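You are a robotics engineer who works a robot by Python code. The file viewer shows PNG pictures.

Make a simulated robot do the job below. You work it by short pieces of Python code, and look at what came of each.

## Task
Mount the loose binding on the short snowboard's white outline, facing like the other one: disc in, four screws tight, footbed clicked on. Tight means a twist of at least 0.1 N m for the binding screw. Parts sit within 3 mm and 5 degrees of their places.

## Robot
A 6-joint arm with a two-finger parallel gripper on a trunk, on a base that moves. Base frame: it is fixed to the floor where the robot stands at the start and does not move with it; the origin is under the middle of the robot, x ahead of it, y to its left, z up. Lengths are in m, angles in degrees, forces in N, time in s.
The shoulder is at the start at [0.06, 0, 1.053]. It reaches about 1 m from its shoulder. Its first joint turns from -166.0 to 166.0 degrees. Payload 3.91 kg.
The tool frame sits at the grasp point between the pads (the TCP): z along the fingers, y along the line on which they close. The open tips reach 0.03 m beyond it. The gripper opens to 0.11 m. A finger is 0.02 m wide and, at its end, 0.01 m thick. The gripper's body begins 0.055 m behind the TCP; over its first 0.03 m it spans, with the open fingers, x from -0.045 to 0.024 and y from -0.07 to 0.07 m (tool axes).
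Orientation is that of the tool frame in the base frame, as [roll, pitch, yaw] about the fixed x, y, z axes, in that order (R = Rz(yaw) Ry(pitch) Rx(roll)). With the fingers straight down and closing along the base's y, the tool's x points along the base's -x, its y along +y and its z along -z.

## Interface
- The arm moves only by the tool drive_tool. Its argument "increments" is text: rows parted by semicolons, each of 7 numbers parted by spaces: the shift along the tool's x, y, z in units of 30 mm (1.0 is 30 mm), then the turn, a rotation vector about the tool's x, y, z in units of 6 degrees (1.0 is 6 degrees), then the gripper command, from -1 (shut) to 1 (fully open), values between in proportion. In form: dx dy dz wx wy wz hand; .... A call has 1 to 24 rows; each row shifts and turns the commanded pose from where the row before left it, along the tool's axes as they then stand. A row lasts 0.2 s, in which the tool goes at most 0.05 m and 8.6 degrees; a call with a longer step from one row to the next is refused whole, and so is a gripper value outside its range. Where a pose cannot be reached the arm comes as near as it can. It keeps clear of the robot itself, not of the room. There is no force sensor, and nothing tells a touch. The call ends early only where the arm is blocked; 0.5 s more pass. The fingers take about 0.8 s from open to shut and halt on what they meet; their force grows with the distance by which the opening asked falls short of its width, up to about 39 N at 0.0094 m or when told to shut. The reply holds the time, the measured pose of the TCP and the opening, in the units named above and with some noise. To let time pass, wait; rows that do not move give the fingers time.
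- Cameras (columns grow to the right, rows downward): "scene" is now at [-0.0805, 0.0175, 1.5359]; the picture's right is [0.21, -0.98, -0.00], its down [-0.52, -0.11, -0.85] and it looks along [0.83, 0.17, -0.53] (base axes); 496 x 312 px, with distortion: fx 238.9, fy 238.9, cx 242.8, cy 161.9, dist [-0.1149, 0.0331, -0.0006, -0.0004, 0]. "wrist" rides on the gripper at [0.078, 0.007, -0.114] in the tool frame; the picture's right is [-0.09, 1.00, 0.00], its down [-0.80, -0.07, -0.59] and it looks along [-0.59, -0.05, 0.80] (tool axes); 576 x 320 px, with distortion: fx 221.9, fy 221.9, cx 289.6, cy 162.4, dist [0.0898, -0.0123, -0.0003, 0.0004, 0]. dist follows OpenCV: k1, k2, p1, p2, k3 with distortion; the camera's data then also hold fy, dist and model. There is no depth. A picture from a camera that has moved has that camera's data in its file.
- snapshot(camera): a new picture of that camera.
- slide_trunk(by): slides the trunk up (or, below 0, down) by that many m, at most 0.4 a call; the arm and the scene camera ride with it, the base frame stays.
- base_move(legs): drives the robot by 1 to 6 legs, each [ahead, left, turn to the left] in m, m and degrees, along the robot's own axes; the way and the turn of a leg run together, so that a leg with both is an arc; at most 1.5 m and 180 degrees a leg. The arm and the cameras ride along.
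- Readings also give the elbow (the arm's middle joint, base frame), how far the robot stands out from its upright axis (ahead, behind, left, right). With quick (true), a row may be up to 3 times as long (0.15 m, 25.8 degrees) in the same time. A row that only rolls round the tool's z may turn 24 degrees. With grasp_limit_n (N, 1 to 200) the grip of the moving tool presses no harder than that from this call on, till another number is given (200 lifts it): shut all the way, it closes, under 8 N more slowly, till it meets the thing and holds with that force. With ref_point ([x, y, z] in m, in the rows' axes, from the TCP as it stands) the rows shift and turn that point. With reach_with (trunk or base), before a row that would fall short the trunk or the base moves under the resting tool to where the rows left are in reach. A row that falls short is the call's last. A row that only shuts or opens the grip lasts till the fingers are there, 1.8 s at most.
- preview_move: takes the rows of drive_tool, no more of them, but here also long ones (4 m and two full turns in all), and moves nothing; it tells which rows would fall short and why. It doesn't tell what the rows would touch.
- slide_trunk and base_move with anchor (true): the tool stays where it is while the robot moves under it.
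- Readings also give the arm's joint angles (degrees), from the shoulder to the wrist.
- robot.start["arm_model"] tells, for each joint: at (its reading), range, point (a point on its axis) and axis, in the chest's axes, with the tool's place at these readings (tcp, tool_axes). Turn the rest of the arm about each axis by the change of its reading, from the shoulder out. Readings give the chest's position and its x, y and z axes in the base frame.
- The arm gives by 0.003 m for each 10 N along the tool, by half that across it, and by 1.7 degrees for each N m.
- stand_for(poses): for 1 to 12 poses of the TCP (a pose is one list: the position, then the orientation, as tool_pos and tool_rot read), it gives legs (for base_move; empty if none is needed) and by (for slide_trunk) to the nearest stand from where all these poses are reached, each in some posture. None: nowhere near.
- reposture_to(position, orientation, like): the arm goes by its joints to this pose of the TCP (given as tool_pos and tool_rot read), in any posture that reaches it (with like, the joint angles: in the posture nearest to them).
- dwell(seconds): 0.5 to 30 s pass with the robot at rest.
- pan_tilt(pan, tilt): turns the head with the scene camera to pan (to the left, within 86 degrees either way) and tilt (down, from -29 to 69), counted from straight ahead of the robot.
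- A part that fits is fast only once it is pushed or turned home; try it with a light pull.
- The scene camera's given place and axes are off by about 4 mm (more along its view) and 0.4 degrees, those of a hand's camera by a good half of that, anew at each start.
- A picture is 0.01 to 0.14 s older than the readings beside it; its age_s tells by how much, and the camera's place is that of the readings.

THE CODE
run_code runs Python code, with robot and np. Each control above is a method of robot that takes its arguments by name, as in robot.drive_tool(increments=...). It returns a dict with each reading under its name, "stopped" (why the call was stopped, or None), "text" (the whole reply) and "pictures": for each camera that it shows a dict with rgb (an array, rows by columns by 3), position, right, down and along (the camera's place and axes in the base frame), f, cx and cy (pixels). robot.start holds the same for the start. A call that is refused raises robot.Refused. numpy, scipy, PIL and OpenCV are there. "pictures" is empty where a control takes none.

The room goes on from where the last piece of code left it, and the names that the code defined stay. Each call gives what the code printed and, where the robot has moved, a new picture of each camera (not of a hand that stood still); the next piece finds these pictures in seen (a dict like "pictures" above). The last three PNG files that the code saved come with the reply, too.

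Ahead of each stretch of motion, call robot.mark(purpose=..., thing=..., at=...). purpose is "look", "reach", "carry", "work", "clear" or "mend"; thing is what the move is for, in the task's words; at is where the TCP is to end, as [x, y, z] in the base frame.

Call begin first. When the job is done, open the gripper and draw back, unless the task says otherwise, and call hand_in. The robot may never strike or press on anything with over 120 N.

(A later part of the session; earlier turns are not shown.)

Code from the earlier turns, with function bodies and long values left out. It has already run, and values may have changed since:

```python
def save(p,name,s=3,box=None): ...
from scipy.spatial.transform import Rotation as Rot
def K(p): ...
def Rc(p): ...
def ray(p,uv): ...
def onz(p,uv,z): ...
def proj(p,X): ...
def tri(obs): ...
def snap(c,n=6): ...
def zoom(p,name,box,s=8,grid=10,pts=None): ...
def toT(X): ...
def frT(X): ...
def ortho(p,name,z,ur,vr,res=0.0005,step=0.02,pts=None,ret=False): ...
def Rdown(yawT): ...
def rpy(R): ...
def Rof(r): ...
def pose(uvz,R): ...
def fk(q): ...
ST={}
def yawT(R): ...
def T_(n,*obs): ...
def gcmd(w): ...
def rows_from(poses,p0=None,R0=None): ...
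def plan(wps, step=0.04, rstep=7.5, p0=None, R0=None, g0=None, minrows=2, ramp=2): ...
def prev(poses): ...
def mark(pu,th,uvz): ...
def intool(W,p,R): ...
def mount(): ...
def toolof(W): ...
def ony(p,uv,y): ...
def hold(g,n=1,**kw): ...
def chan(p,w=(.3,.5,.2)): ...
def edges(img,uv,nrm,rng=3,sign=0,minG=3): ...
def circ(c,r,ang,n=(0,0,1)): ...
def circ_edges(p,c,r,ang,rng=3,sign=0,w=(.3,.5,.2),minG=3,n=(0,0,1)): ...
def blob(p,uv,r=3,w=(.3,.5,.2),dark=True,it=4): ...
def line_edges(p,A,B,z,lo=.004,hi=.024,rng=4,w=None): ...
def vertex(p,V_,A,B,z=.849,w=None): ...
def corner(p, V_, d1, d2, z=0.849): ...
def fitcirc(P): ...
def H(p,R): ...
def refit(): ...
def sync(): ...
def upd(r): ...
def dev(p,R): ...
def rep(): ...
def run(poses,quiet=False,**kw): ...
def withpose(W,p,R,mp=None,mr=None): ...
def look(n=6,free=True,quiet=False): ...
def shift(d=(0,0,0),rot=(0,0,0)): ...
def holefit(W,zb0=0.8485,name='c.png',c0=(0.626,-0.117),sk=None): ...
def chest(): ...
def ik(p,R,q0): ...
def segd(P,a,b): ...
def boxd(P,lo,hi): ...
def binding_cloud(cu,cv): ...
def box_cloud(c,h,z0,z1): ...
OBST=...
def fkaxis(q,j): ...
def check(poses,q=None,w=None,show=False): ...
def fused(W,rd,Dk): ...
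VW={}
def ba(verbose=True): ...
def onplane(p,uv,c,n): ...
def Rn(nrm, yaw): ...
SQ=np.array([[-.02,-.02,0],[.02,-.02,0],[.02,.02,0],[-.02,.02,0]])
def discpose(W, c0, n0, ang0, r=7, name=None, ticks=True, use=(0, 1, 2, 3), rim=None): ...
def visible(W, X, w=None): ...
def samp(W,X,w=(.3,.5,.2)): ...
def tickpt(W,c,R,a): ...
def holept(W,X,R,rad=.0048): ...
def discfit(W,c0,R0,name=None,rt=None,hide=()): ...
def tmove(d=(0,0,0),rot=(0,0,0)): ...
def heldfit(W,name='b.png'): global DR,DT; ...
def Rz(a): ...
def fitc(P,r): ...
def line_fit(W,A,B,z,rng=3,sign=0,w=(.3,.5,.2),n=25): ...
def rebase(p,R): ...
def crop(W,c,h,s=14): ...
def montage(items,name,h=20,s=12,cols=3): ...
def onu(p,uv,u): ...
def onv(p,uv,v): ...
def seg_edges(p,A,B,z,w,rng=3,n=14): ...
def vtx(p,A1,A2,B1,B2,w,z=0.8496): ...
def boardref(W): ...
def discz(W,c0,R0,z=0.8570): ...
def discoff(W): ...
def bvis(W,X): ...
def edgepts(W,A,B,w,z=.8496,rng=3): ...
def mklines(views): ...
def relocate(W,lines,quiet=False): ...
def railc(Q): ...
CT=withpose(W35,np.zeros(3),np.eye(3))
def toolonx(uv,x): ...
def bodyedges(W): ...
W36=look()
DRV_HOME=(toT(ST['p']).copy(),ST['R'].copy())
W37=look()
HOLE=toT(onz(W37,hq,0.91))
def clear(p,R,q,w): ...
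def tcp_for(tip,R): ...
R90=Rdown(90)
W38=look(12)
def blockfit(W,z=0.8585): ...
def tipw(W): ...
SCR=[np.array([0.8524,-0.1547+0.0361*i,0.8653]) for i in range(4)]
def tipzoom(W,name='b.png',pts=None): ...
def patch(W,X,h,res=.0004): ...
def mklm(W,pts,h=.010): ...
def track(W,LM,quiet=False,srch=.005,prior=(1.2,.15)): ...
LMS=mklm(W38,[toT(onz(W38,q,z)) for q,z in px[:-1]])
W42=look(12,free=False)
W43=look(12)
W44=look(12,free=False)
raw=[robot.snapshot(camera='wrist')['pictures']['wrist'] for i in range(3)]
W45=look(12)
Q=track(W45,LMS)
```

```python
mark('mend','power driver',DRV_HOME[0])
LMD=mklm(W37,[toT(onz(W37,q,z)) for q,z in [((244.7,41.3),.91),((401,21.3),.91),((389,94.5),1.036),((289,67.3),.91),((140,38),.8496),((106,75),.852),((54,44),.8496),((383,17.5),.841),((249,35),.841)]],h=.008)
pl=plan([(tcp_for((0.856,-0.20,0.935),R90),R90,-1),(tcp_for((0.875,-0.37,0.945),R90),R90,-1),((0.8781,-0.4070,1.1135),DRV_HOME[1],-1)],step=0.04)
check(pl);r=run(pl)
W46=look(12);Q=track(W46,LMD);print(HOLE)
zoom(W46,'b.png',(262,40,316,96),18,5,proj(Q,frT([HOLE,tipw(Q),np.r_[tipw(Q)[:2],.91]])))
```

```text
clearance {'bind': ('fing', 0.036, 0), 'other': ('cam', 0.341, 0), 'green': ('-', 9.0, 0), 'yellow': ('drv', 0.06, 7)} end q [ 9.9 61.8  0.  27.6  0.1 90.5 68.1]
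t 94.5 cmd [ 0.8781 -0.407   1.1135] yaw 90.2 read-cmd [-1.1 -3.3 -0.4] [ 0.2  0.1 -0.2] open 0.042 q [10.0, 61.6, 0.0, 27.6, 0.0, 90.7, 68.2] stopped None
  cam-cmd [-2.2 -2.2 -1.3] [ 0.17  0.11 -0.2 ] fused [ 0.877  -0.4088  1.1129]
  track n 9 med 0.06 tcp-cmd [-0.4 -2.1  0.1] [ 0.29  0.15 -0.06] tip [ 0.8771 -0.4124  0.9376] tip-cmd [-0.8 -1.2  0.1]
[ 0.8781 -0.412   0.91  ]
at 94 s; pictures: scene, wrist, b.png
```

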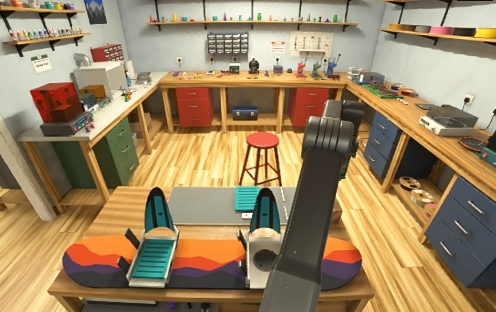

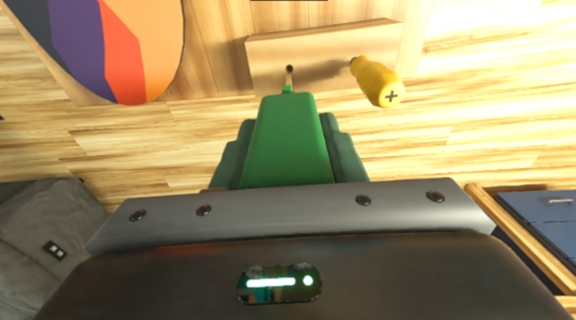

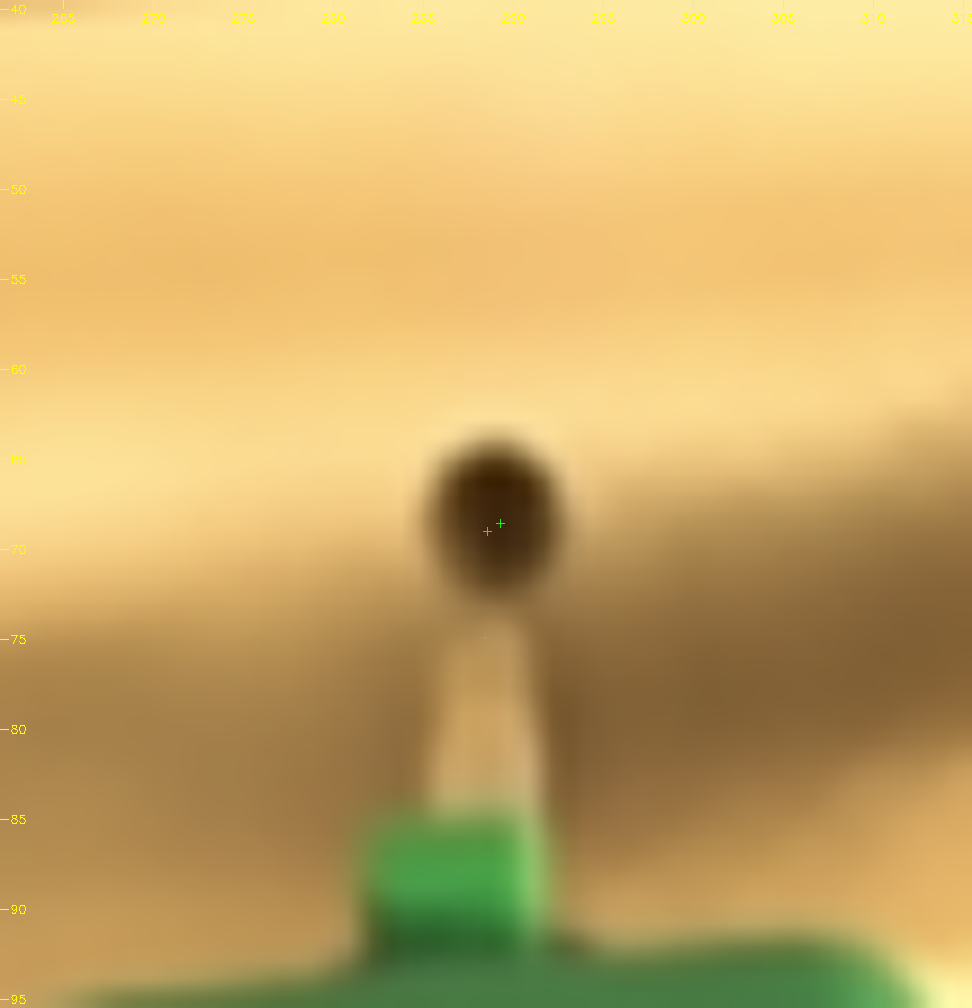

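```python
r=run(plan([((0.8786,-0.4072,1.075),None,-1),((0.8784,-0.4076,1.0190),None,-1)],step=0.016))
W47=look(free=False);Q=track(W47,LMD);Q=track(W36,LMD)
```

```text
t 96.8 cmd [ 0.8784 -0.4076  1.019 ] yaw 90.2 read-cmd [-1.6 -2.2 -2.5] [ 0.2  0.2 -0.1] open 0.042 q [10.0, 65.8, 0.0, 34.6, 0.2, 79.7, 68.2] stopped None
  cam-cmd [-1.5 -2.7 -2.6] [ 0.23  0.18 -0.06] fused [ 0.8768 -0.41    1.0164]
  track n 7 med 0.19 tcp-cmd [-0.7 -1.  -1.1] [0.2  0.07 0.02] tip [ 0.8773 -0.4122  0.8419] tip-cmd [-0.9 -0.4 -1.1]
  track n 7 med 0.22 tcp-cmd [-0.6  0.1 -0.7] [-0.03 -0.15 -0.07] tip [ 0.8778 -0.4119  0.8418] tip-cmd [-0.2  0.1 -0.7]
at 97 s; pictures: scene, wrist
```

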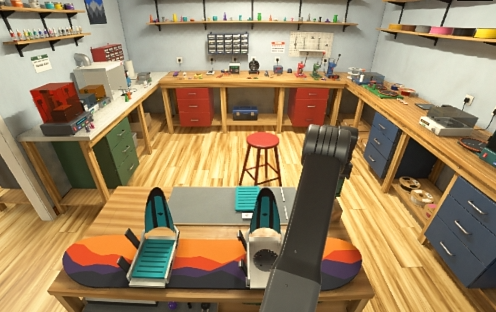

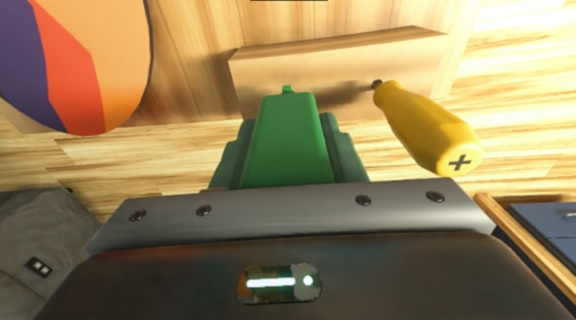

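```python
Q42=track(W42,LMS,True)
zoom(W38,'a.png',(110,0,240,125),10,10);zoom(VW[13],'b.png',(446,90,576,260),8,10)
```

```text
at 97 s; pictures: a.png, b.png
```

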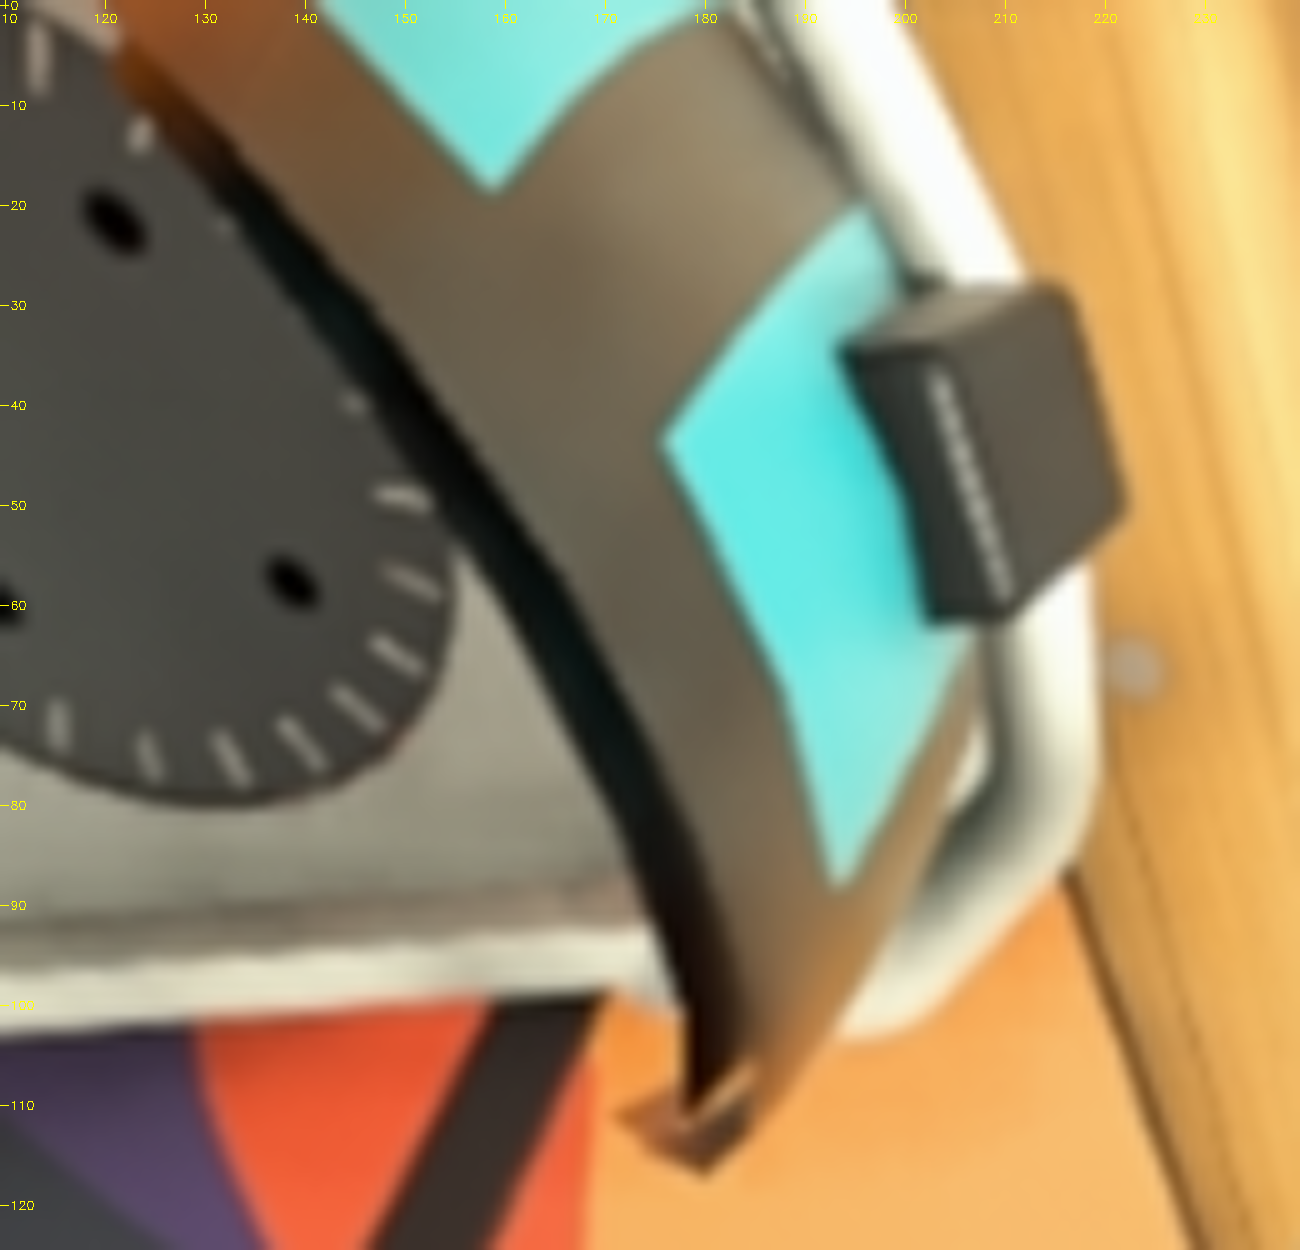

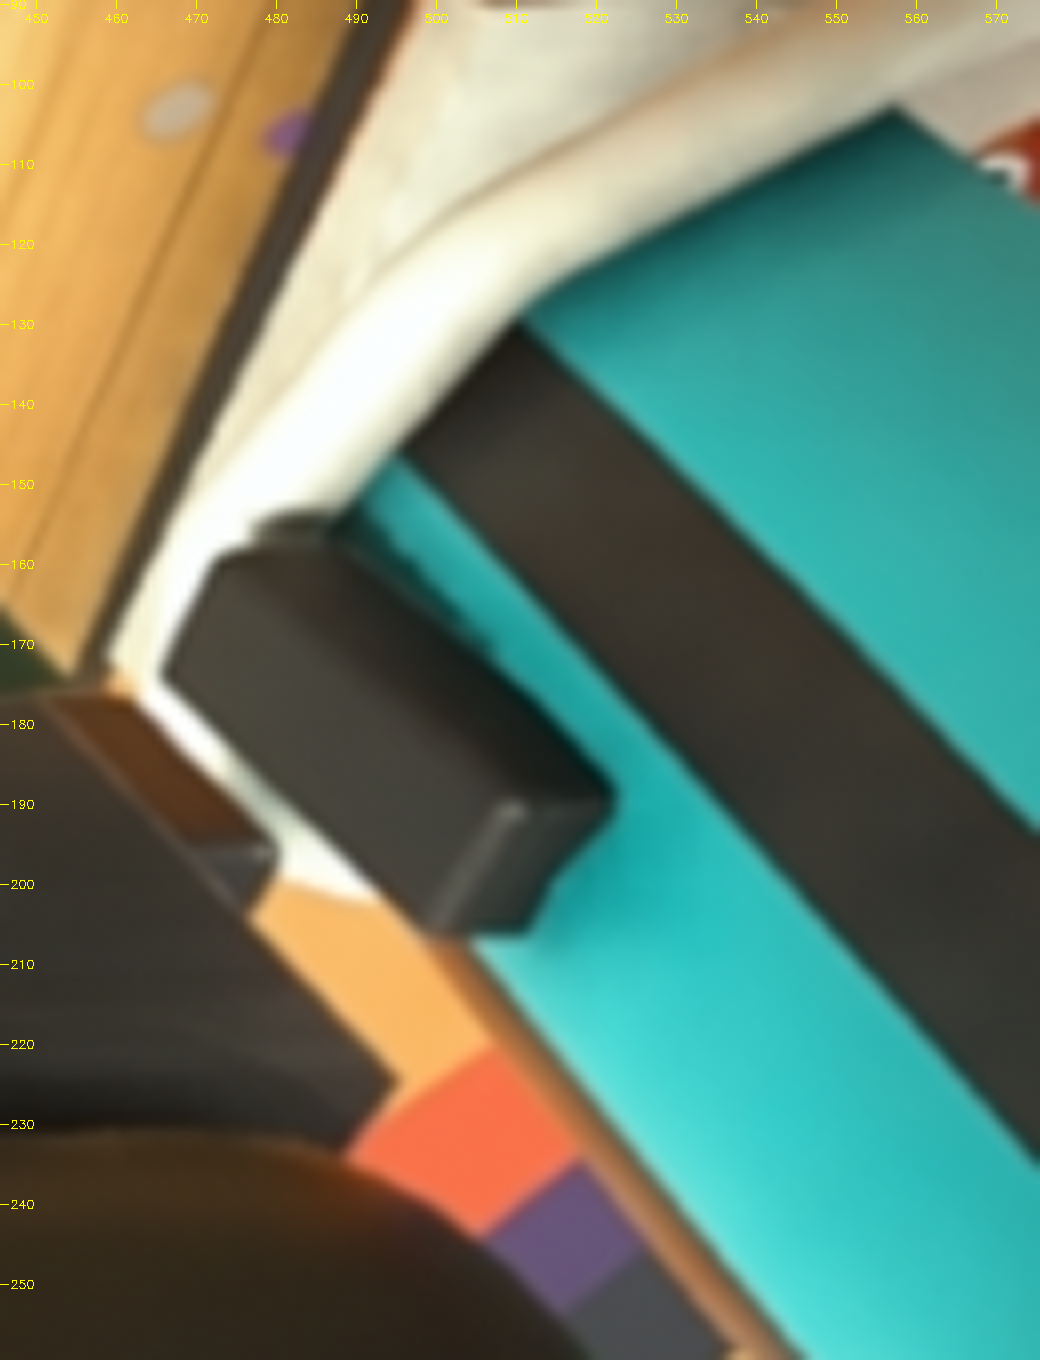

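```python
T_('adj top R',(W38,(210,59.5)),(VW[13],(509.5,191)));T_('adj top L',(W38,(203,36)),(VW[13],(499.5,205.5)))
T_('adj bot R',(W38,(222,50)),(VW[13],(473,159.5)));T_('adj bot L',(W38,(216,29)),(VW[13],(465.5,173.5)))
print('hb top',onv(W38,[(165,58)],-0.117),onv(Q42,[(114,99)],-0.117))
base=binding_cloud(.6295,-.1165);base=base[~((base[:,0]>.794)&(np.abs(base[:,1]+.1165)<1e-6)&(base[:,2]<1.01))]
OBST['bind']=np.r_[base,[(.792,-.1165+dv,z) for dv in(-.013,0,.013) for z in np.linspace(.91,.968,6)]]
ST['drv']=False
def Rt(yaw,tilt):
    # hand leaning toward its camera side by tilt
    return Rdown(yaw)@Rot.from_euler('y',-tilt,degrees=True).as_matrix()
print(toT(Rt(0,12)[:,2]))
GP=np.array([0.003,0,0.0262])   # head top centre in the tool frame
for s in SCR:
    for tilt in (0,10,15):
        out=[]
        for yaw in (-30,-15,15,25,40):
            R=Rt(yaw,tilt);p=frT(s)-R@GP;q,e=ik(p,R,[-12,60,0,60,0,60,(180-yaw) if yaw>0 else -180-yaw]);c=clear(p,R,q,.022)['bind']
            out.append('%d:q7=%d %s %.3f'%(yaw,q[6],c[0],c[1]))
        print(round(s[1],3),tilt,' | '.join(out))
```

```text
adj top R [ 0.7771 -0.1237  0.9555] [-0.34  0.34 -0.78  0.08]
adj top L [ 0.7766 -0.1042  0.955 ] [-0.51  0.52 -1.01  0.1 ]
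adj bot R [ 0.7775 -0.1241  0.9086] [-0.5   0.5  -1.01  0.22]
adj bot L [ 0.7768 -0.1039  0.9076] [-0.39  0.38 -0.67  0.14]
hb top [[ 0.7424 -0.117   0.9699]] [[ 0.755  -0.117   1.0182]]
[-0.2079  0.     -0.9781]
-0.155 0 -30:q7=-150 fore 0.015 | -15:q7=-165 fore 0.014 | 15:q7=164 body -0.003 | 25:q7=154 body -0.009 | 40:q7=139 body -0.010
-0.155 10 -30:q7=-154 fore 0.030 | -15:q7=-167 fore 0.030 | 15:q7=166 body 0.012 | 25:q7=157 body 0.002 | 40:q7=145 body -0.003
-0.155 15 -30:q7=-155 fore 0.034 | -15:q7=-168 fore 0.033 | 15:q7=167 body 0.020 | 25:q7=159 body 0.008 | 40:q7=147 body -0.001
-0.119 0 -30:q7=-147 body -0.001 | -15:q7=-162 body 0.008 | 15:q7=167 body 0.006 | 25:q7=157 body 0.000 | 40:q7=142 body -0.010
-0.119 10 -30:q7=-151 body 0.014 | -15:q7=-164 body 0.023 | 15:q7=169 body 0.021 | 25:q7=160 body 0.015 | 40:q7=148 body 0.004
-0.119 15 -30:q7=-153 body 0.022 | -15:q7=-165 body 0.030 | 15:q7=169 body 0.029 | 25:q7=161 body 0.023 | 40:q7=149 body 0.011
-0.082 0 -30:q7=-143 body -0.010 | -15:q7=-158 body -0.002 | 15:q7=170 body 0.016 | 25:q7=160 body 0.016 | 40:q7=145 body 0.012
-0.082 10 -30:q7=-148 body 0.001 | -15:q7=-161 body 0.013 | 15:q7=172 body 0.031 | 25:q7=163 body 0.031 | 40:q7=150 body 0.027
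-0.082 15 -30:q7=-150 body 0.004 | -15:q7=-162 body 0.021 | 15:q7=172 body 0.038 | 25:q7=164 body 0.038 | 40:q7=152 body 0.034
-0.046 0 -30:q7=-140 body2 0.007 | -15:q7=-155 body 0.001 | 15:q7=174 body 0.025 | 25:q7=164 body 0.031 | 40:q7=149 body 0.035
-0.046 10 -30:q7=-145 body 0.010 | -15:q7=-158 body 0.011 | 15:q7=175 body 0.040 | 25:q7=166 body 0.046 | 40:q7=153 body 0.050
-0.046 15 -30:q7=-147 body 0.010 | -15:q7=-159 body 0.018 | 15:q7=175 body 0.048 | 25:q7=167 body 0.054 | 40:q7=155 body 0.058
at 97 s; pictures: none, as the robot has not moved
```

```python
base[(base[:,2]>.89)&(base[:,0]>.70),0]-=0.004
OBST['bind']=np.r_[base,[(.781,-.115+dv,z) for dv in(-.012,0,.012) for z in np.linspace(.905,.96,6)]]
for s in SCR:
    for tilt in (10,14):
        out=[]
        for yaw in (16,22,30,40):
            R=Rt(yaw,tilt);p=frT(s)-R@GP;q,e=ik(p,R,[-12,60,0,60,0,60,(180-yaw)]);c=clear(p,R,q,.022)['bind']
            out.append('%d:q7=%d %s %.3f'%(yaw,q[6],c[0],c[1]))
        print(round(s[1],3),tilt,' | '.join(out))
DC=np.array([0.6295,-0.1163,0.8567])
for h in DC+SQ:
    out=[]
    for yaw in (70,90,110,130,150):
        R=Rt(yaw,14);p=frT(h+[0,0,.008])-R@GP;q,e=ik(p,R,[-16,45,0,105,0,30,(180-yaw)]);c=clear(p,R,q,.022)['bind']
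        out.append('%d:q=%s %s %.3f'%(yaw,np.round(q[4:]),c[0],c[1]))
    print(h[:2],' | '.join(out))
```

```text
-0.155 10 16:q7=165 body 0.022 | 22:q7=160 body 0.015 | 30:q7=153 body 0.010 | 40:q7=145 body 0.005
-0.155 14 16:q7=166 body 0.028 | 22:q7=161 body 0.021 | 30:q7=154 body 0.014 | 40:q7=146 body 0.007
-0.119 10 16:q7=168 body 0.032 | 22:q7=163 body 0.028 | 30:q7=156 body 0.021 | 40:q7=148 body 0.012
-0.119 14 16:q7=169 body 0.038 | 22:q7=164 body 0.034 | 30:q7=157 body 0.027 | 40:q7=149 body 0.018
-0.082 10 16:q7=171 body 0.041 | 22:q7=166 body 0.041 | 30:q7=159 body 0.039 | 40:q7=150 body 0.035
-0.082 14 16:q7=171 body 0.048 | 22:q7=166 body 0.047 | 30:q7=160 body 0.045 | 40:q7=152 body 0.041
-0.046 10 16:q7=174 body 0.051 | 22:q7=169 body 0.054 | 30:q7=162 body 0.057 | 40:q7=153 body 0.058
-0.046 14 16:q7=174 body 0.057 | 22:q7=169 body 0.061 | 30:q7=163 body 0.063 | 40:q7=154 body 0.064
[ 0.6095 -0.1363] 70:q=[-27.  28. 143.] cam 0.005 | 90:q=[-42.  21. 137.] cam 0.008 | 110:q=[-69.  14. 141.] fing 0.021 | 130:q=[-107.   10.  151.] fing 0.016 | 150:q=[-142.    6.  158.] fing 0.012
[ 0.6495 -0.1363] 70:q=[-23.  33. 138.] cam 0.000 | 90:q=[-33.  26. 128.] cam 0.008 | 110:q=[-47.  19. 121.] cam 0.010 | 130:q=[-73.  11. 122.] fing 0.015 | 150:q=[-110.    6.  132.] fing 0.012
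[ 0.6495 -0.0963] 70:q=[-21.  34. 141.] body2 -0.006 | 90:q=[-31.  28. 131.] body -0.004 | 110:q=[-44.  20. 124.] body 0.005 | 130:q=[-67.  13. 123.] body -0.003 | 150:q=[-103.    7.  132.] body -0.001
[ 0.6095 -0.0963] 70:q=[-24.  29. 146.] cam 0.012 | 90:q=[-37.  23. 139.] body2 0.017 | 110:q=[-61.  16. 141.] body 0.010 | 130:q=[-98.  11. 150.] body 0.011 | 150:q=[-133.    8.  157.] fing 0.011
at 97 s; pictures: none, as the robot has not moved
```

```python
for x in (0.024,0.03,0.035): print(x,toolonx([(88,252),(490,233),(35,319),(575,316)],x).round(3).tolist())
for tilt in (0,7):
  for h in DC+SQ:
    out=[]
    for yaw in (60,75,90,110,130,160):
        R=Rt(yaw,tilt);p=frT(h+[0,0,.010])-R@GP;q,e=ik(p,R,[-16,45,0,105,0,30,(180-yaw)]);c=clear(p,R,q,.02)['bind']
        out.append('%d:%d,%d %s %.3f'%(yaw,q[4],q[5],c[0],c[1]))
    print(tilt,h[:2],' | '.join(out))
```

```text
0.024 [[0.024, -0.05, -0.078], [0.024, 0.051, -0.079], [0.024, -0.05, -0.092], [0.024, 0.053, -0.095]]
0.03 [[0.03, -0.044, -0.082], [0.03, 0.046, -0.083], [0.03, -0.043, -0.095], [0.03, 0.047, -0.097]]
0.035 [[0.035, -0.038, -0.085], [0.035, 0.042, -0.086], [0.035, -0.038, -0.097], [0.035, 0.043, -0.099]]
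0 [ 0.6095 -0.1363] 60:0,22 body 0.014 | 75:0,22 body 0.009 | 90:0,22 body 0.025 | 110:0,23 fing 0.019 | 130:0,23 fing 0.014 | 160:0,23 fing 0.012
0 [ 0.6495 -0.1363] 60:0,27 cam 0.001 | 75:0,27 body 0.004 | 90:0,27 body -0.002 | 110:0,27 body 0.006 | 130:0,27 fing 0.014 | 160:0,28 body -0.003
0 [ 0.6495 -0.0963] 60:0,27 cam 0.009 | 75:0,27 body2 0.014 | 90:0,27 body2 0.010 | 110:0,27 body 0.005 | 130:0,27 body 0.005 | 160:0,27 body 0.001
0 [ 0.6095 -0.0963] 60:0,22 fing 0.021 | 75:0,22 fing 0.026 | 90:0,22 fing 0.033 | 110:0,22 fing 0.024 | 130:0,22 body 0.014 | 160:0,22 fing 0.014
7 [ 0.6095 -0.1363] 60:-13,25 body 0.015 | 75:-16,23 body 0.021 | 90:-20,20 cam 0.022 | 110:-24,16 fing 0.021 | 130:-26,12 fing 0.015 | 160:-15,10 fing 0.012
7 [ 0.6495 -0.1363] 60:-11,31 cam -0.004 | 75:-13,28 body 0.004 | 90:-16,25 body 0.003 | 110:-18,21 body 0.014 | 130:-17,18 fing 0.015 | 160:-9,16 body 0.002
7 [ 0.6495 -0.0963] 60:-10,31 cam 0.003 | 75:-13,29 body2 0.000 | 90:-15,26 body 0.006 | 110:-18,22 body 0.005 | 130:-18,19 body 0.005 | 160:-12,16 body 0.003
7 [ 0.6095 -0.0963] 60:-12,26 body 0.017 | 75:-15,23 cam 0.025 | 90:-19,21 cam 0.026 | 110:-24,16 body 0.019 | 130:-28,13 body 0.012 | 160:-20,9 fing 0.013
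at 97 s; pictures: none, as the robot has not moved
```

```python
def _clear(p,R,q,w):
    cp,cR=chest();_,_,J=fk(q);J=J@cR.T+cp;out={};hy=max(.053,w/2+.016);a=cR@fkaxis(q,4);J5=J[4]+((J[5]-J[4])@a)*a
    for k,Cl in OBST.items():
        P=frT(Cl);Pt=(P-p)@R
        parts={'fing':np.minimum(boxd(Pt,(-.011,w/2,-.055),(.011,w/2+.016,.03)),boxd(Pt,(-.011,-w/2-.016,-.055),(.011,-w/2,.03))),
         'body':boxd(Pt,(-.045,-hy,-.085),(.024,hy,-.055)),'body2':boxd(Pt,(-.048,-.056,-.14),(.04,.056,-.085)),
         'cam':boxd(Pt,(.03,-.04,-.15),(.105,.05,-.095)),'flange':segd(Pt,np.array([0,0,-.13]),np.array([0,0,-.205]))-.045,
         'wrist':segd(P,J[5],J5)-.05,'fore':segd(P,J[4],J5)-.05}
        n=min(parts,key=lambda n:parts[n].min());out[k]=(n,round(parts[n].min(),3))
    return out
TILT=7;YAWS=[17,19,24,30]
for s,yaw in zip(SCR,YAWS):
    R=Rt(yaw,TILT);p=frT(s)-R@GP;q,e=ik(p,R,[-12,60,0,60,0,60,(180-yaw)]);print(np.round(q),clear(p,R,q,.024)['bind'])
for h in DC+SQ:
    out=[]
    for yaw in (75,90,105):
        R=Rt(yaw,TILT);p=frT(h+[0,0,.010])-R@GP;q,e=ik(p,R,[-16,45,0,105,0,30,(180-yaw)]);c=clear(p,R,q,.02)['bind'];out.append('%d:%d,%d %s %.3f'%(yaw,q[4],q[5],c[0],c[1]))
    print(h[:2],' | '.join(out))
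mark('clear','power driver',(0.878,-0.407,1.115))
pl=[(ST['p'].copy(),ST['R'].copy(),gcmd(.062))]+plan([((0.878,-0.4076,1.118),None,gcmd(.062))],step=0.035,g0=gcmd(.062))
r=run(pl,quiet=True)
W48=look()
mark('reach','binding screw',toT(frT(SCR[0])-Rt(17,TILT)@GP))
R=Rt(YAWS[0],TILT);g=toT(frT(SCR[0])-R@GP)
pl=plan([((0.895,-0.33,1.115),Rt(68,2),gcmd(.04)),((0.89,-0.19,1.01),Rt(28,6),gcmd(.026)),(g+[0.004,0,0.035],R,gcmd(.026))],step=0.04)
check(pl)
```

```text
[-12.  65.   0.  59.  -2.  62. 164.] ('body', np.float64(0.02))
[-15.  65.   0.  60.  -2.  62. 165.] ('body', np.float64(0.025))
[-19.  65.   0.  60.  -2.  61. 164.] ('body', np.float64(0.036))
[-22.  65.   0.  60.  -3.  61. 162.] ('body', np.float64(0.052))
[ 0.6095 -0.1363] 75:-16,23 fing 0.022 | 90:-20,20 cam 0.022 | 105:-23,17 fing 0.022
[ 0.6495 -0.1363] 75:-13,28 cam 0.009 | 90:-16,25 body 0.014 | 105:-18,22 body 0.017
[ 0.6495 -0.0963] 75:-13,29 body2 0.013 | 90:-15,26 body 0.015 | 105:-17,23 body 0.021
[ 0.6095 -0.0963] 75:-15,23 cam 0.025 | 90:-19,21 cam 0.026 | 105:-23,17 body2 0.024
  cam-cmd [-0.7 -1.9 -1.1] [ 0.09  0.22 -0.15] fused [ 0.878  -0.4086  1.1171]
clearance {'bind': ('body2', 0.023, 11), 'other': ('fore', 0.308, 11), 'green': ('fing', 0.019, 0), 'yellow': ('fing', 0.06, 0)} end q [-11.8  62.8   0.   58.2  -2.3  65.6 164. ]
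at 99 s; pictures: scene, wrist
```

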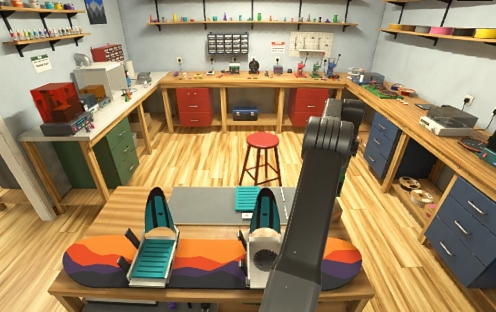

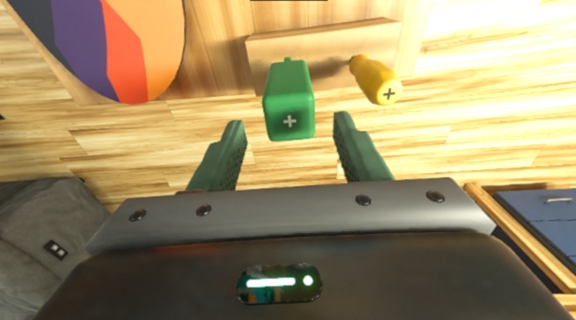

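```python
print(ST['p'], toT(ST['p']))
print(len(pl), toT(pl[-1][0]), pl[-1][2])
print(SCR, GP if 'GP' in globals() else None, g)
check(pl)
import inspect
```

```text
[ 0.9432 -0.2178  1.118 ] [ 0.878  -0.4076  1.118 ]
12 [ 0.8566 -0.1546  0.9267] -0.5272727272727273
[array([ 0.8524, -0.1547,  0.8653]), array([ 0.8524, -0.1186,  0.8653]), array([ 0.8524, -0.0825,  0.8653]), array([ 0.8524, -0.0464,  0.8653])] [0.003  0.     0.0262] [ 0.8526 -0.1546  0.8917]
clearance {'bind': ('body2', 0.023, 11), 'other': ('fore', 0.308, 11), 'green': ('fing', 0.019, 0), 'yellow': ('fing', 0.06, 0)} end q [-11.8  62.8   0.   58.2  -2.3  65.6 164. ]
at 99 s; pictures: none, as the robot has not moved
```

```python
mark('reach','binding screw',g)
run(pl)
W50=look()
save(W50,'w50.png',2)
for i in range(4): print(proj(W50,frT(SCR[i])))
```

```text
t 102.2 cmd [ 0.8566 -0.1546  0.9267] yaw 17.0 read-cmd [ 0.6 -0.9  1.4] [ 0.31 -0.01 -0.04] open 0.0257 q [-11.6, 62.9, 0.0, 58.0, -2.1, 65.6, 163.8] stopped None
  cam-cmd [-0.1 -1.3 -1. ] [ 0.17 -0.03  0.19] fused [ 0.8568 -0.1554  0.9268]
[[285.6828 105.8502]]
[[241.1559  97.1557]]
[[192.5583  87.2594]]
[[138.3643  75.8567]]
at 102 s; pictures: scene, wrist, w50.png
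```

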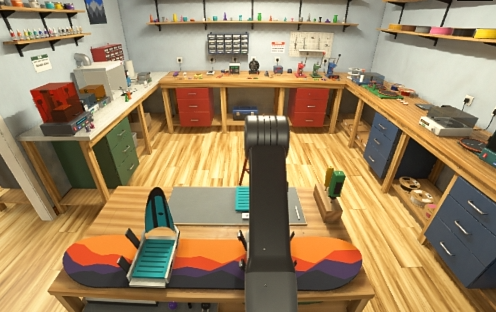

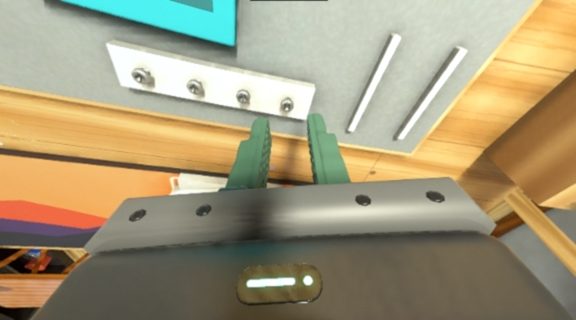

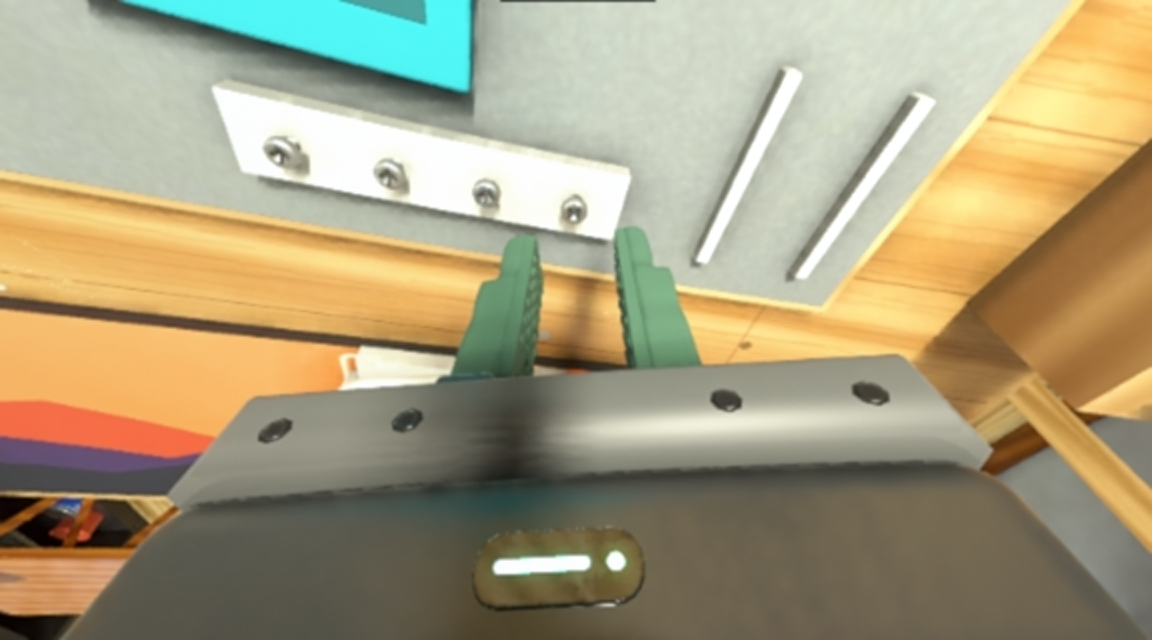

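```python
pts=[proj(W50,frT(s))[0] for s in SCR]
zoom(W50,'z1.png',(220,75,340,145),10,10,pts)
zoom(W50,'z2.png',(110,50,230,120),10,10,pts)
```

```text
at 102 s; pictures: z1.png, z2.png
```

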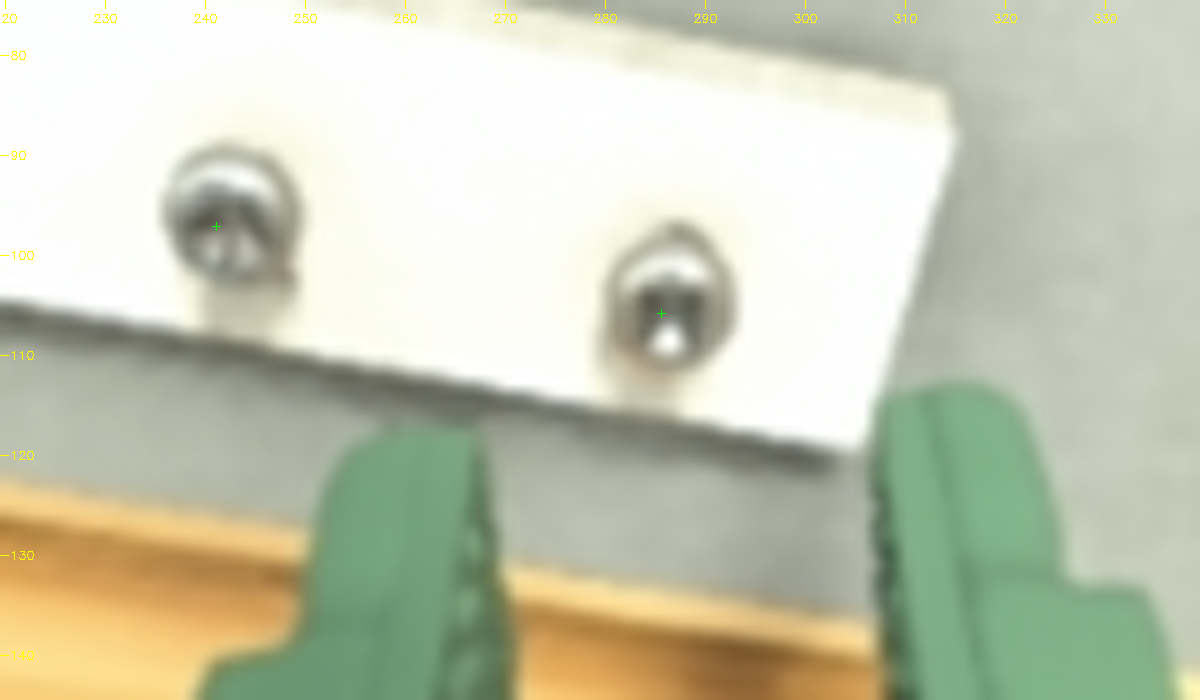

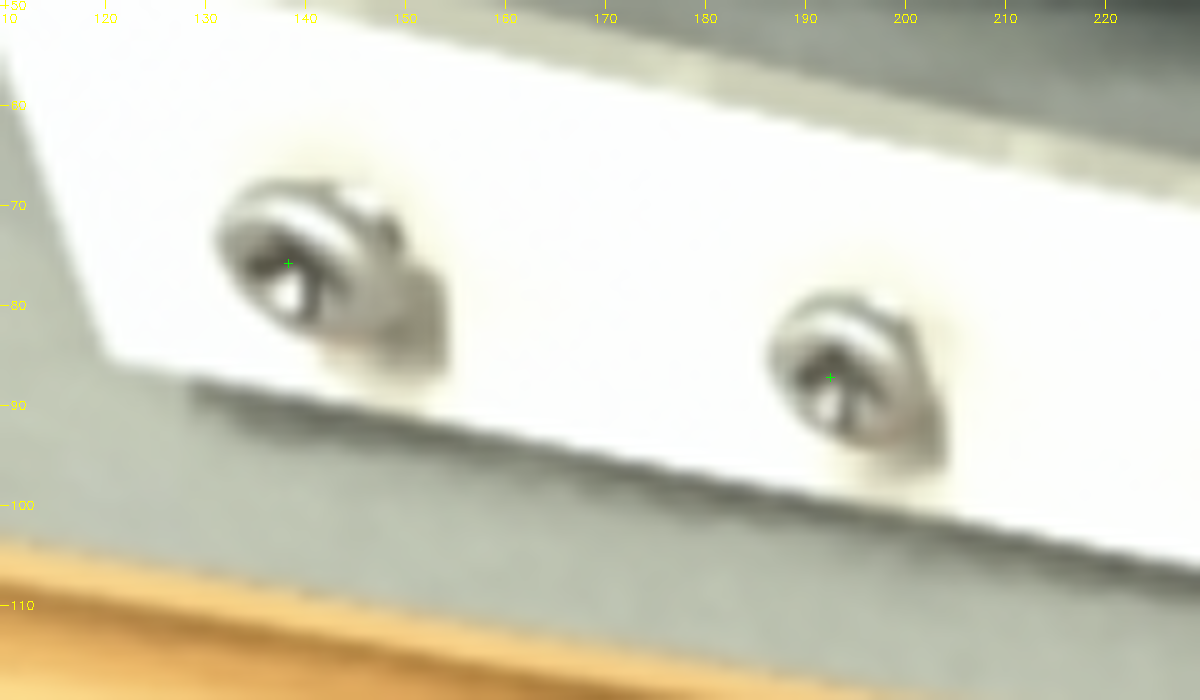

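```python
R=Rt(17,7)
g0_=g-np.array([0,0,0.0007])
pl=plan([(g0_,R,None)],step=0.012)
check(pl)
run(pl)
W51=look()
pts=[proj(W51,frT(s))[0] for s in SCR]
zoom(W51,'z1.png',(220,80,340,150),10,10,pts)
print(pts)
```

```text
clearance {'bind': ('body', 0.02, 3), 'other': ('fore', 0.298, 3), 'green': ('body2', 0.178, 0), 'yellow': ('body2', 0.21, 0)} end q [-11.7  65.7   0.   58.8  -2.3  62.1 164.1]
t 103.3 cmd [ 0.8526 -0.1546  0.891 ] yaw 17.0 read-cmd [-0.  -0.3 -1.4] [ 0.31 -0.01 -0.04] open 0.0257 q [-11.7, 65.7, 0.0, 59.0, -2.1, 61.8, 164.0] stopped None
  cam-cmd [-0.3 -0.9 -1.1] [ 0.15 -0.01  0.18] fused [ 0.8525 -0.155   0.8901]
[array([287.2362, 127.4518]), array([234.138 , 118.0307]), array([175.0168, 107.1705]), array([107.2055,  94.3984])]
at 103 s; pictures: scene, wrist, z1.png
```

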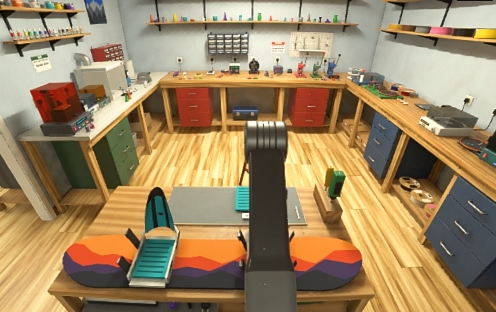

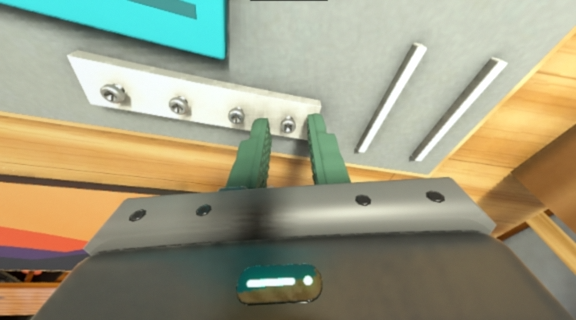

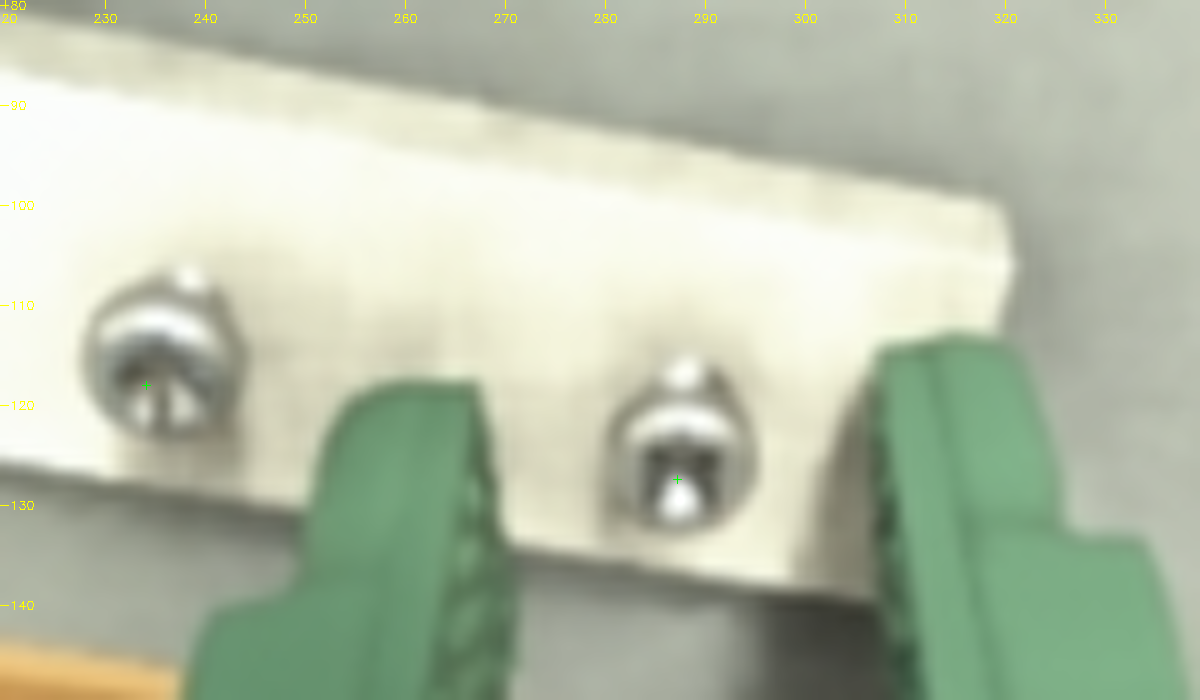

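```python
r=run([(ST['p'].copy(),ST['R'].copy(),-1.0)],grasp_limit_n=20)
W52=look(free=False)
zoom(W52,'z1.png',(240,90,340,150),12,10)
print(r['text'])
```

```text
t 104.5 cmd [ 0.8526 -0.1546  0.891 ] yaw 17.0 read-cmd [-0.  -0.3 -1.2] [ 0.19  0.06 -0.02] open 0.0097 q [-11.7, 65.8, 0.0, 58.8, -2.2, 62.2, 164.0] stopped None
  cam-cmd [-0.1  0.3 -0.4] [0.19 0.21 0.12] fused [ 0.8525 -0.1546  0.8902]
clock: 104.5
tool_pos: [0.8662, 0.0242, 0.8898]
tool_rot: [-179.8, 7.0, 28.9]
opening: 0.0097
joint angles: [-11.7, 65.8, 0.0, 58.8, -2.2, 62.2, 164.0]
elbow: [0.6111, 0.0429, 1.3403]
joints allow a turn about the tool's z of: [0.0, -330.0]
trunk travel left (down, up): [-0.532, 0.008]
robot x, y, heading: [0.1841, -0.0314, 0.3]
stands out: [0.791, 0.28, 0.28, 0.28]
chest position: [0.1876, -0.0317, 1.1162]
chest axes: [[1.0, 0.0014, -0.0019], [-0.0014, 1.0, -0.0004], [0.0019, 0.0004, 1.0]]
head pan, tilt: [11.9, 32.2]
at 105 s; pictures: scene, wrist, z1.png
```

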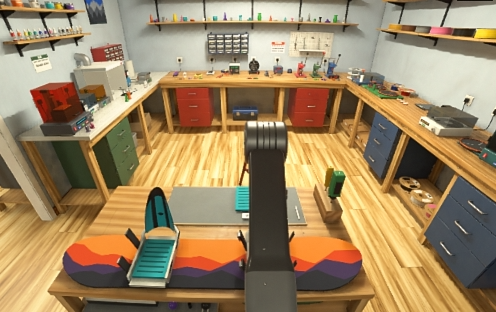

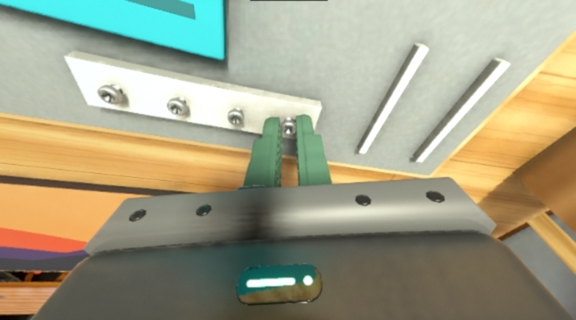

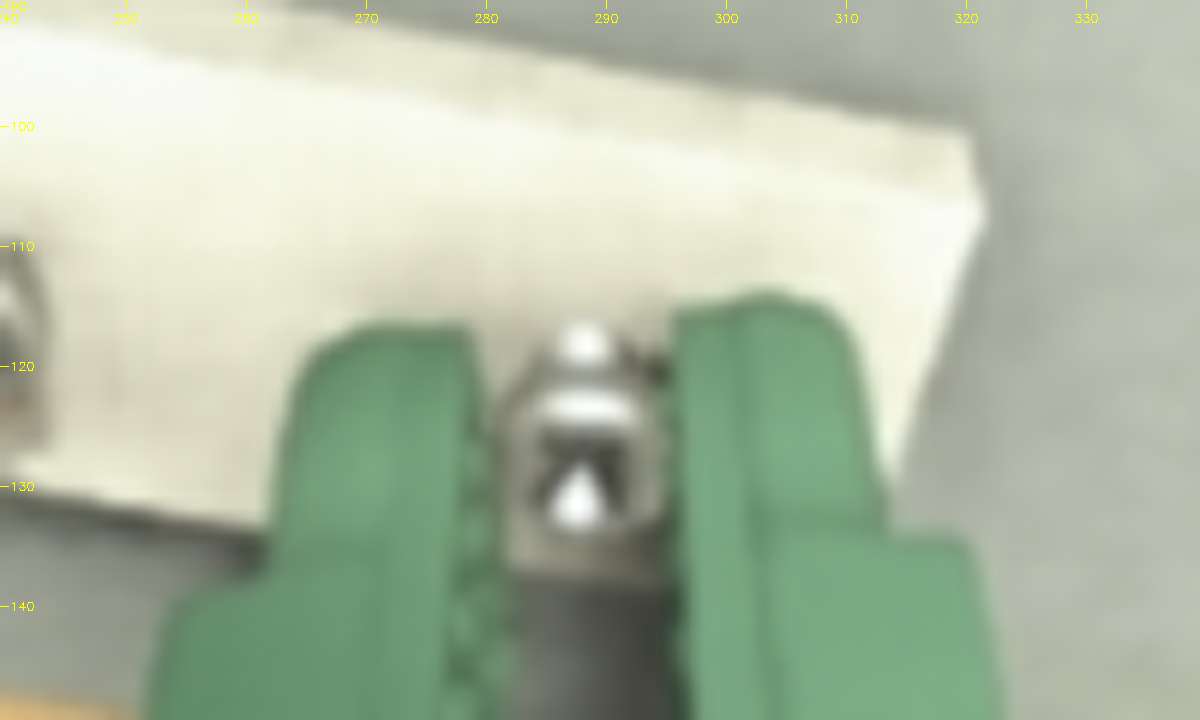

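```python
mark('carry','binding screw',(0.6495,-0.1363,0.893))
pl=plan([(toT(ST['p'])+np.array([0,0,0.04]),None,None)],step=0.012)
run(pl)
W53=look()
zoom(W53,'z1.png',(255,90,325,145),16,5)
```

```text
t 106.0 cmd [ 0.8526 -0.1546  0.931 ] yaw 17.0 read-cmd [ 1.4 -0.6 -0.6] [ 0.19  0.06 -0.02] open 0.0097 q [-11.7, 62.3, 0.0, 58.6, -2.1, 65.9, 163.9] stopped None
  cam-cmd [ 0.7 -1.1  0.7] [0.15 0.29 0.11] fused [ 0.8533 -0.1552  0.931 ]
at 106 s; pictures: scene, wrist, z1.png
```

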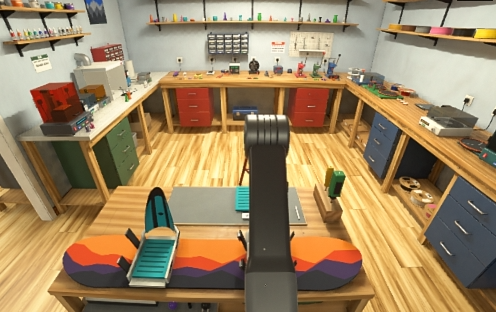

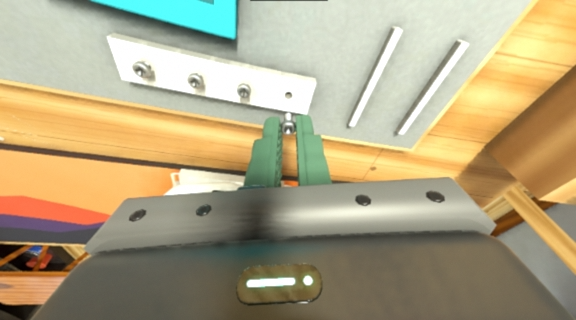

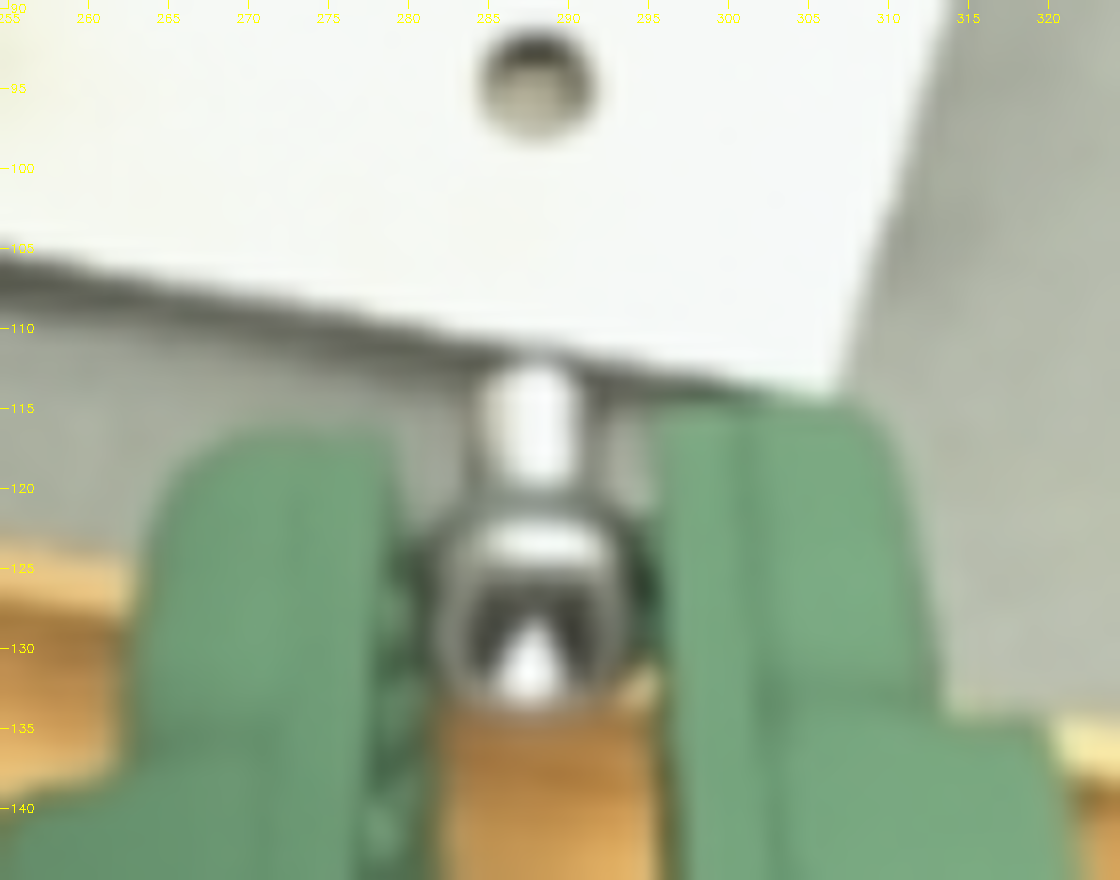

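```python
def projT(X): return proj(CT,np.atleast_2d(X))
AX=Rt(17,7).T@np.array([0,0,-1.]);print('axis',AX)
# block hole from W53
h=toT(onz(W53,np.array([[288.1,94.9]]),0.858));print('hole',h)
hd=(frT(SCR[0])-W52['tp'])@W52['tR'];print('head top in tool',hd,projT(hd))
hb=(frT(h[0])-W52['tp'])@W52['tR'];print('hole in tool',hb,projT(hb))
ex=np.cross([0,1,0],AX)
for L in [0.013,0.014,0.015,0.016,0.017,0.018,0.02]:
    print(L,projT(hd+AX*L)[0].round(1),projT(hd+AX*L+ex*0.003)[0].round(1))
print('rim',projT(hd+AX*0.004+ex*0.0053),projT(hd+AX*0.000-ex*0.0035),projT(hd+AX*0.0015-ex*0.0053))
print(SQ,DC)
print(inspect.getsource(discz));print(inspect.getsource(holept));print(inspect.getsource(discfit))
```

```text
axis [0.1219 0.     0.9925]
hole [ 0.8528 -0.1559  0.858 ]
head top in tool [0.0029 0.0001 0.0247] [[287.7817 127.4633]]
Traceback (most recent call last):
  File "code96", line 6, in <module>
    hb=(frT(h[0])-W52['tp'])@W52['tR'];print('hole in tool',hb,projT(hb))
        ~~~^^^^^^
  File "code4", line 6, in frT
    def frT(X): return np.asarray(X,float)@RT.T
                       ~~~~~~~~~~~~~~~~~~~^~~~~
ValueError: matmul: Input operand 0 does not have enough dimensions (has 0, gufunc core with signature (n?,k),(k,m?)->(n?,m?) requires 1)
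at 106 s; pictures: none, as the robot has not moved
```

```python
hb=(frT(h)-W52['tp'])@W52['tR'];print('hole in tool',hb,projT(hb))
ex=np.cross([0,1,0],AX)
for L in [0.013,0.014,0.015,0.016,0.017,0.018,0.02]:
    print(L,projT(hd+AX*L)[0].round(1),projT(hd+AX*L+ex*0.003)[0].round(1))
print('rim',projT(hd+AX*0.004+ex*0.0053),projT(hd+AX*0.000-ex*0.0035),projT(hd+AX*0.0015-ex*0.0053))
print(SQ,DC)
```

```text
hole in tool [0.0038 0.0013 0.032 ] [[289.4253 121.4224]]
0.013 [287.6 117.2] [287.3 113.7]
0.014 [287.6 116.5] [287.3 112.9]
0.015 [287.6 115.8] [287.2 112.2]
0.016 [287.6 115. ] [287.2 111.5]
0.017 [287.6 114.3] [287.2 110.7]
0.018 [287.6 113.6] [287.2 110. ]
0.02 [287.6 112.2] [287.2 108.6]
rim [[287.0339 117.7209]] [[288.2359 131.5841]] [[288.4434 132.3996]]
[[-0.02 -0.02  0.  ]
 [ 0.02 -0.02  0.  ]
 [ 0.02  0.02  0.  ]
 [-0.02  0.02  0.  ]] [ 0.6295 -0.1163  0.8567]
at 106 s; pictures: none, as the robot has not moved
```

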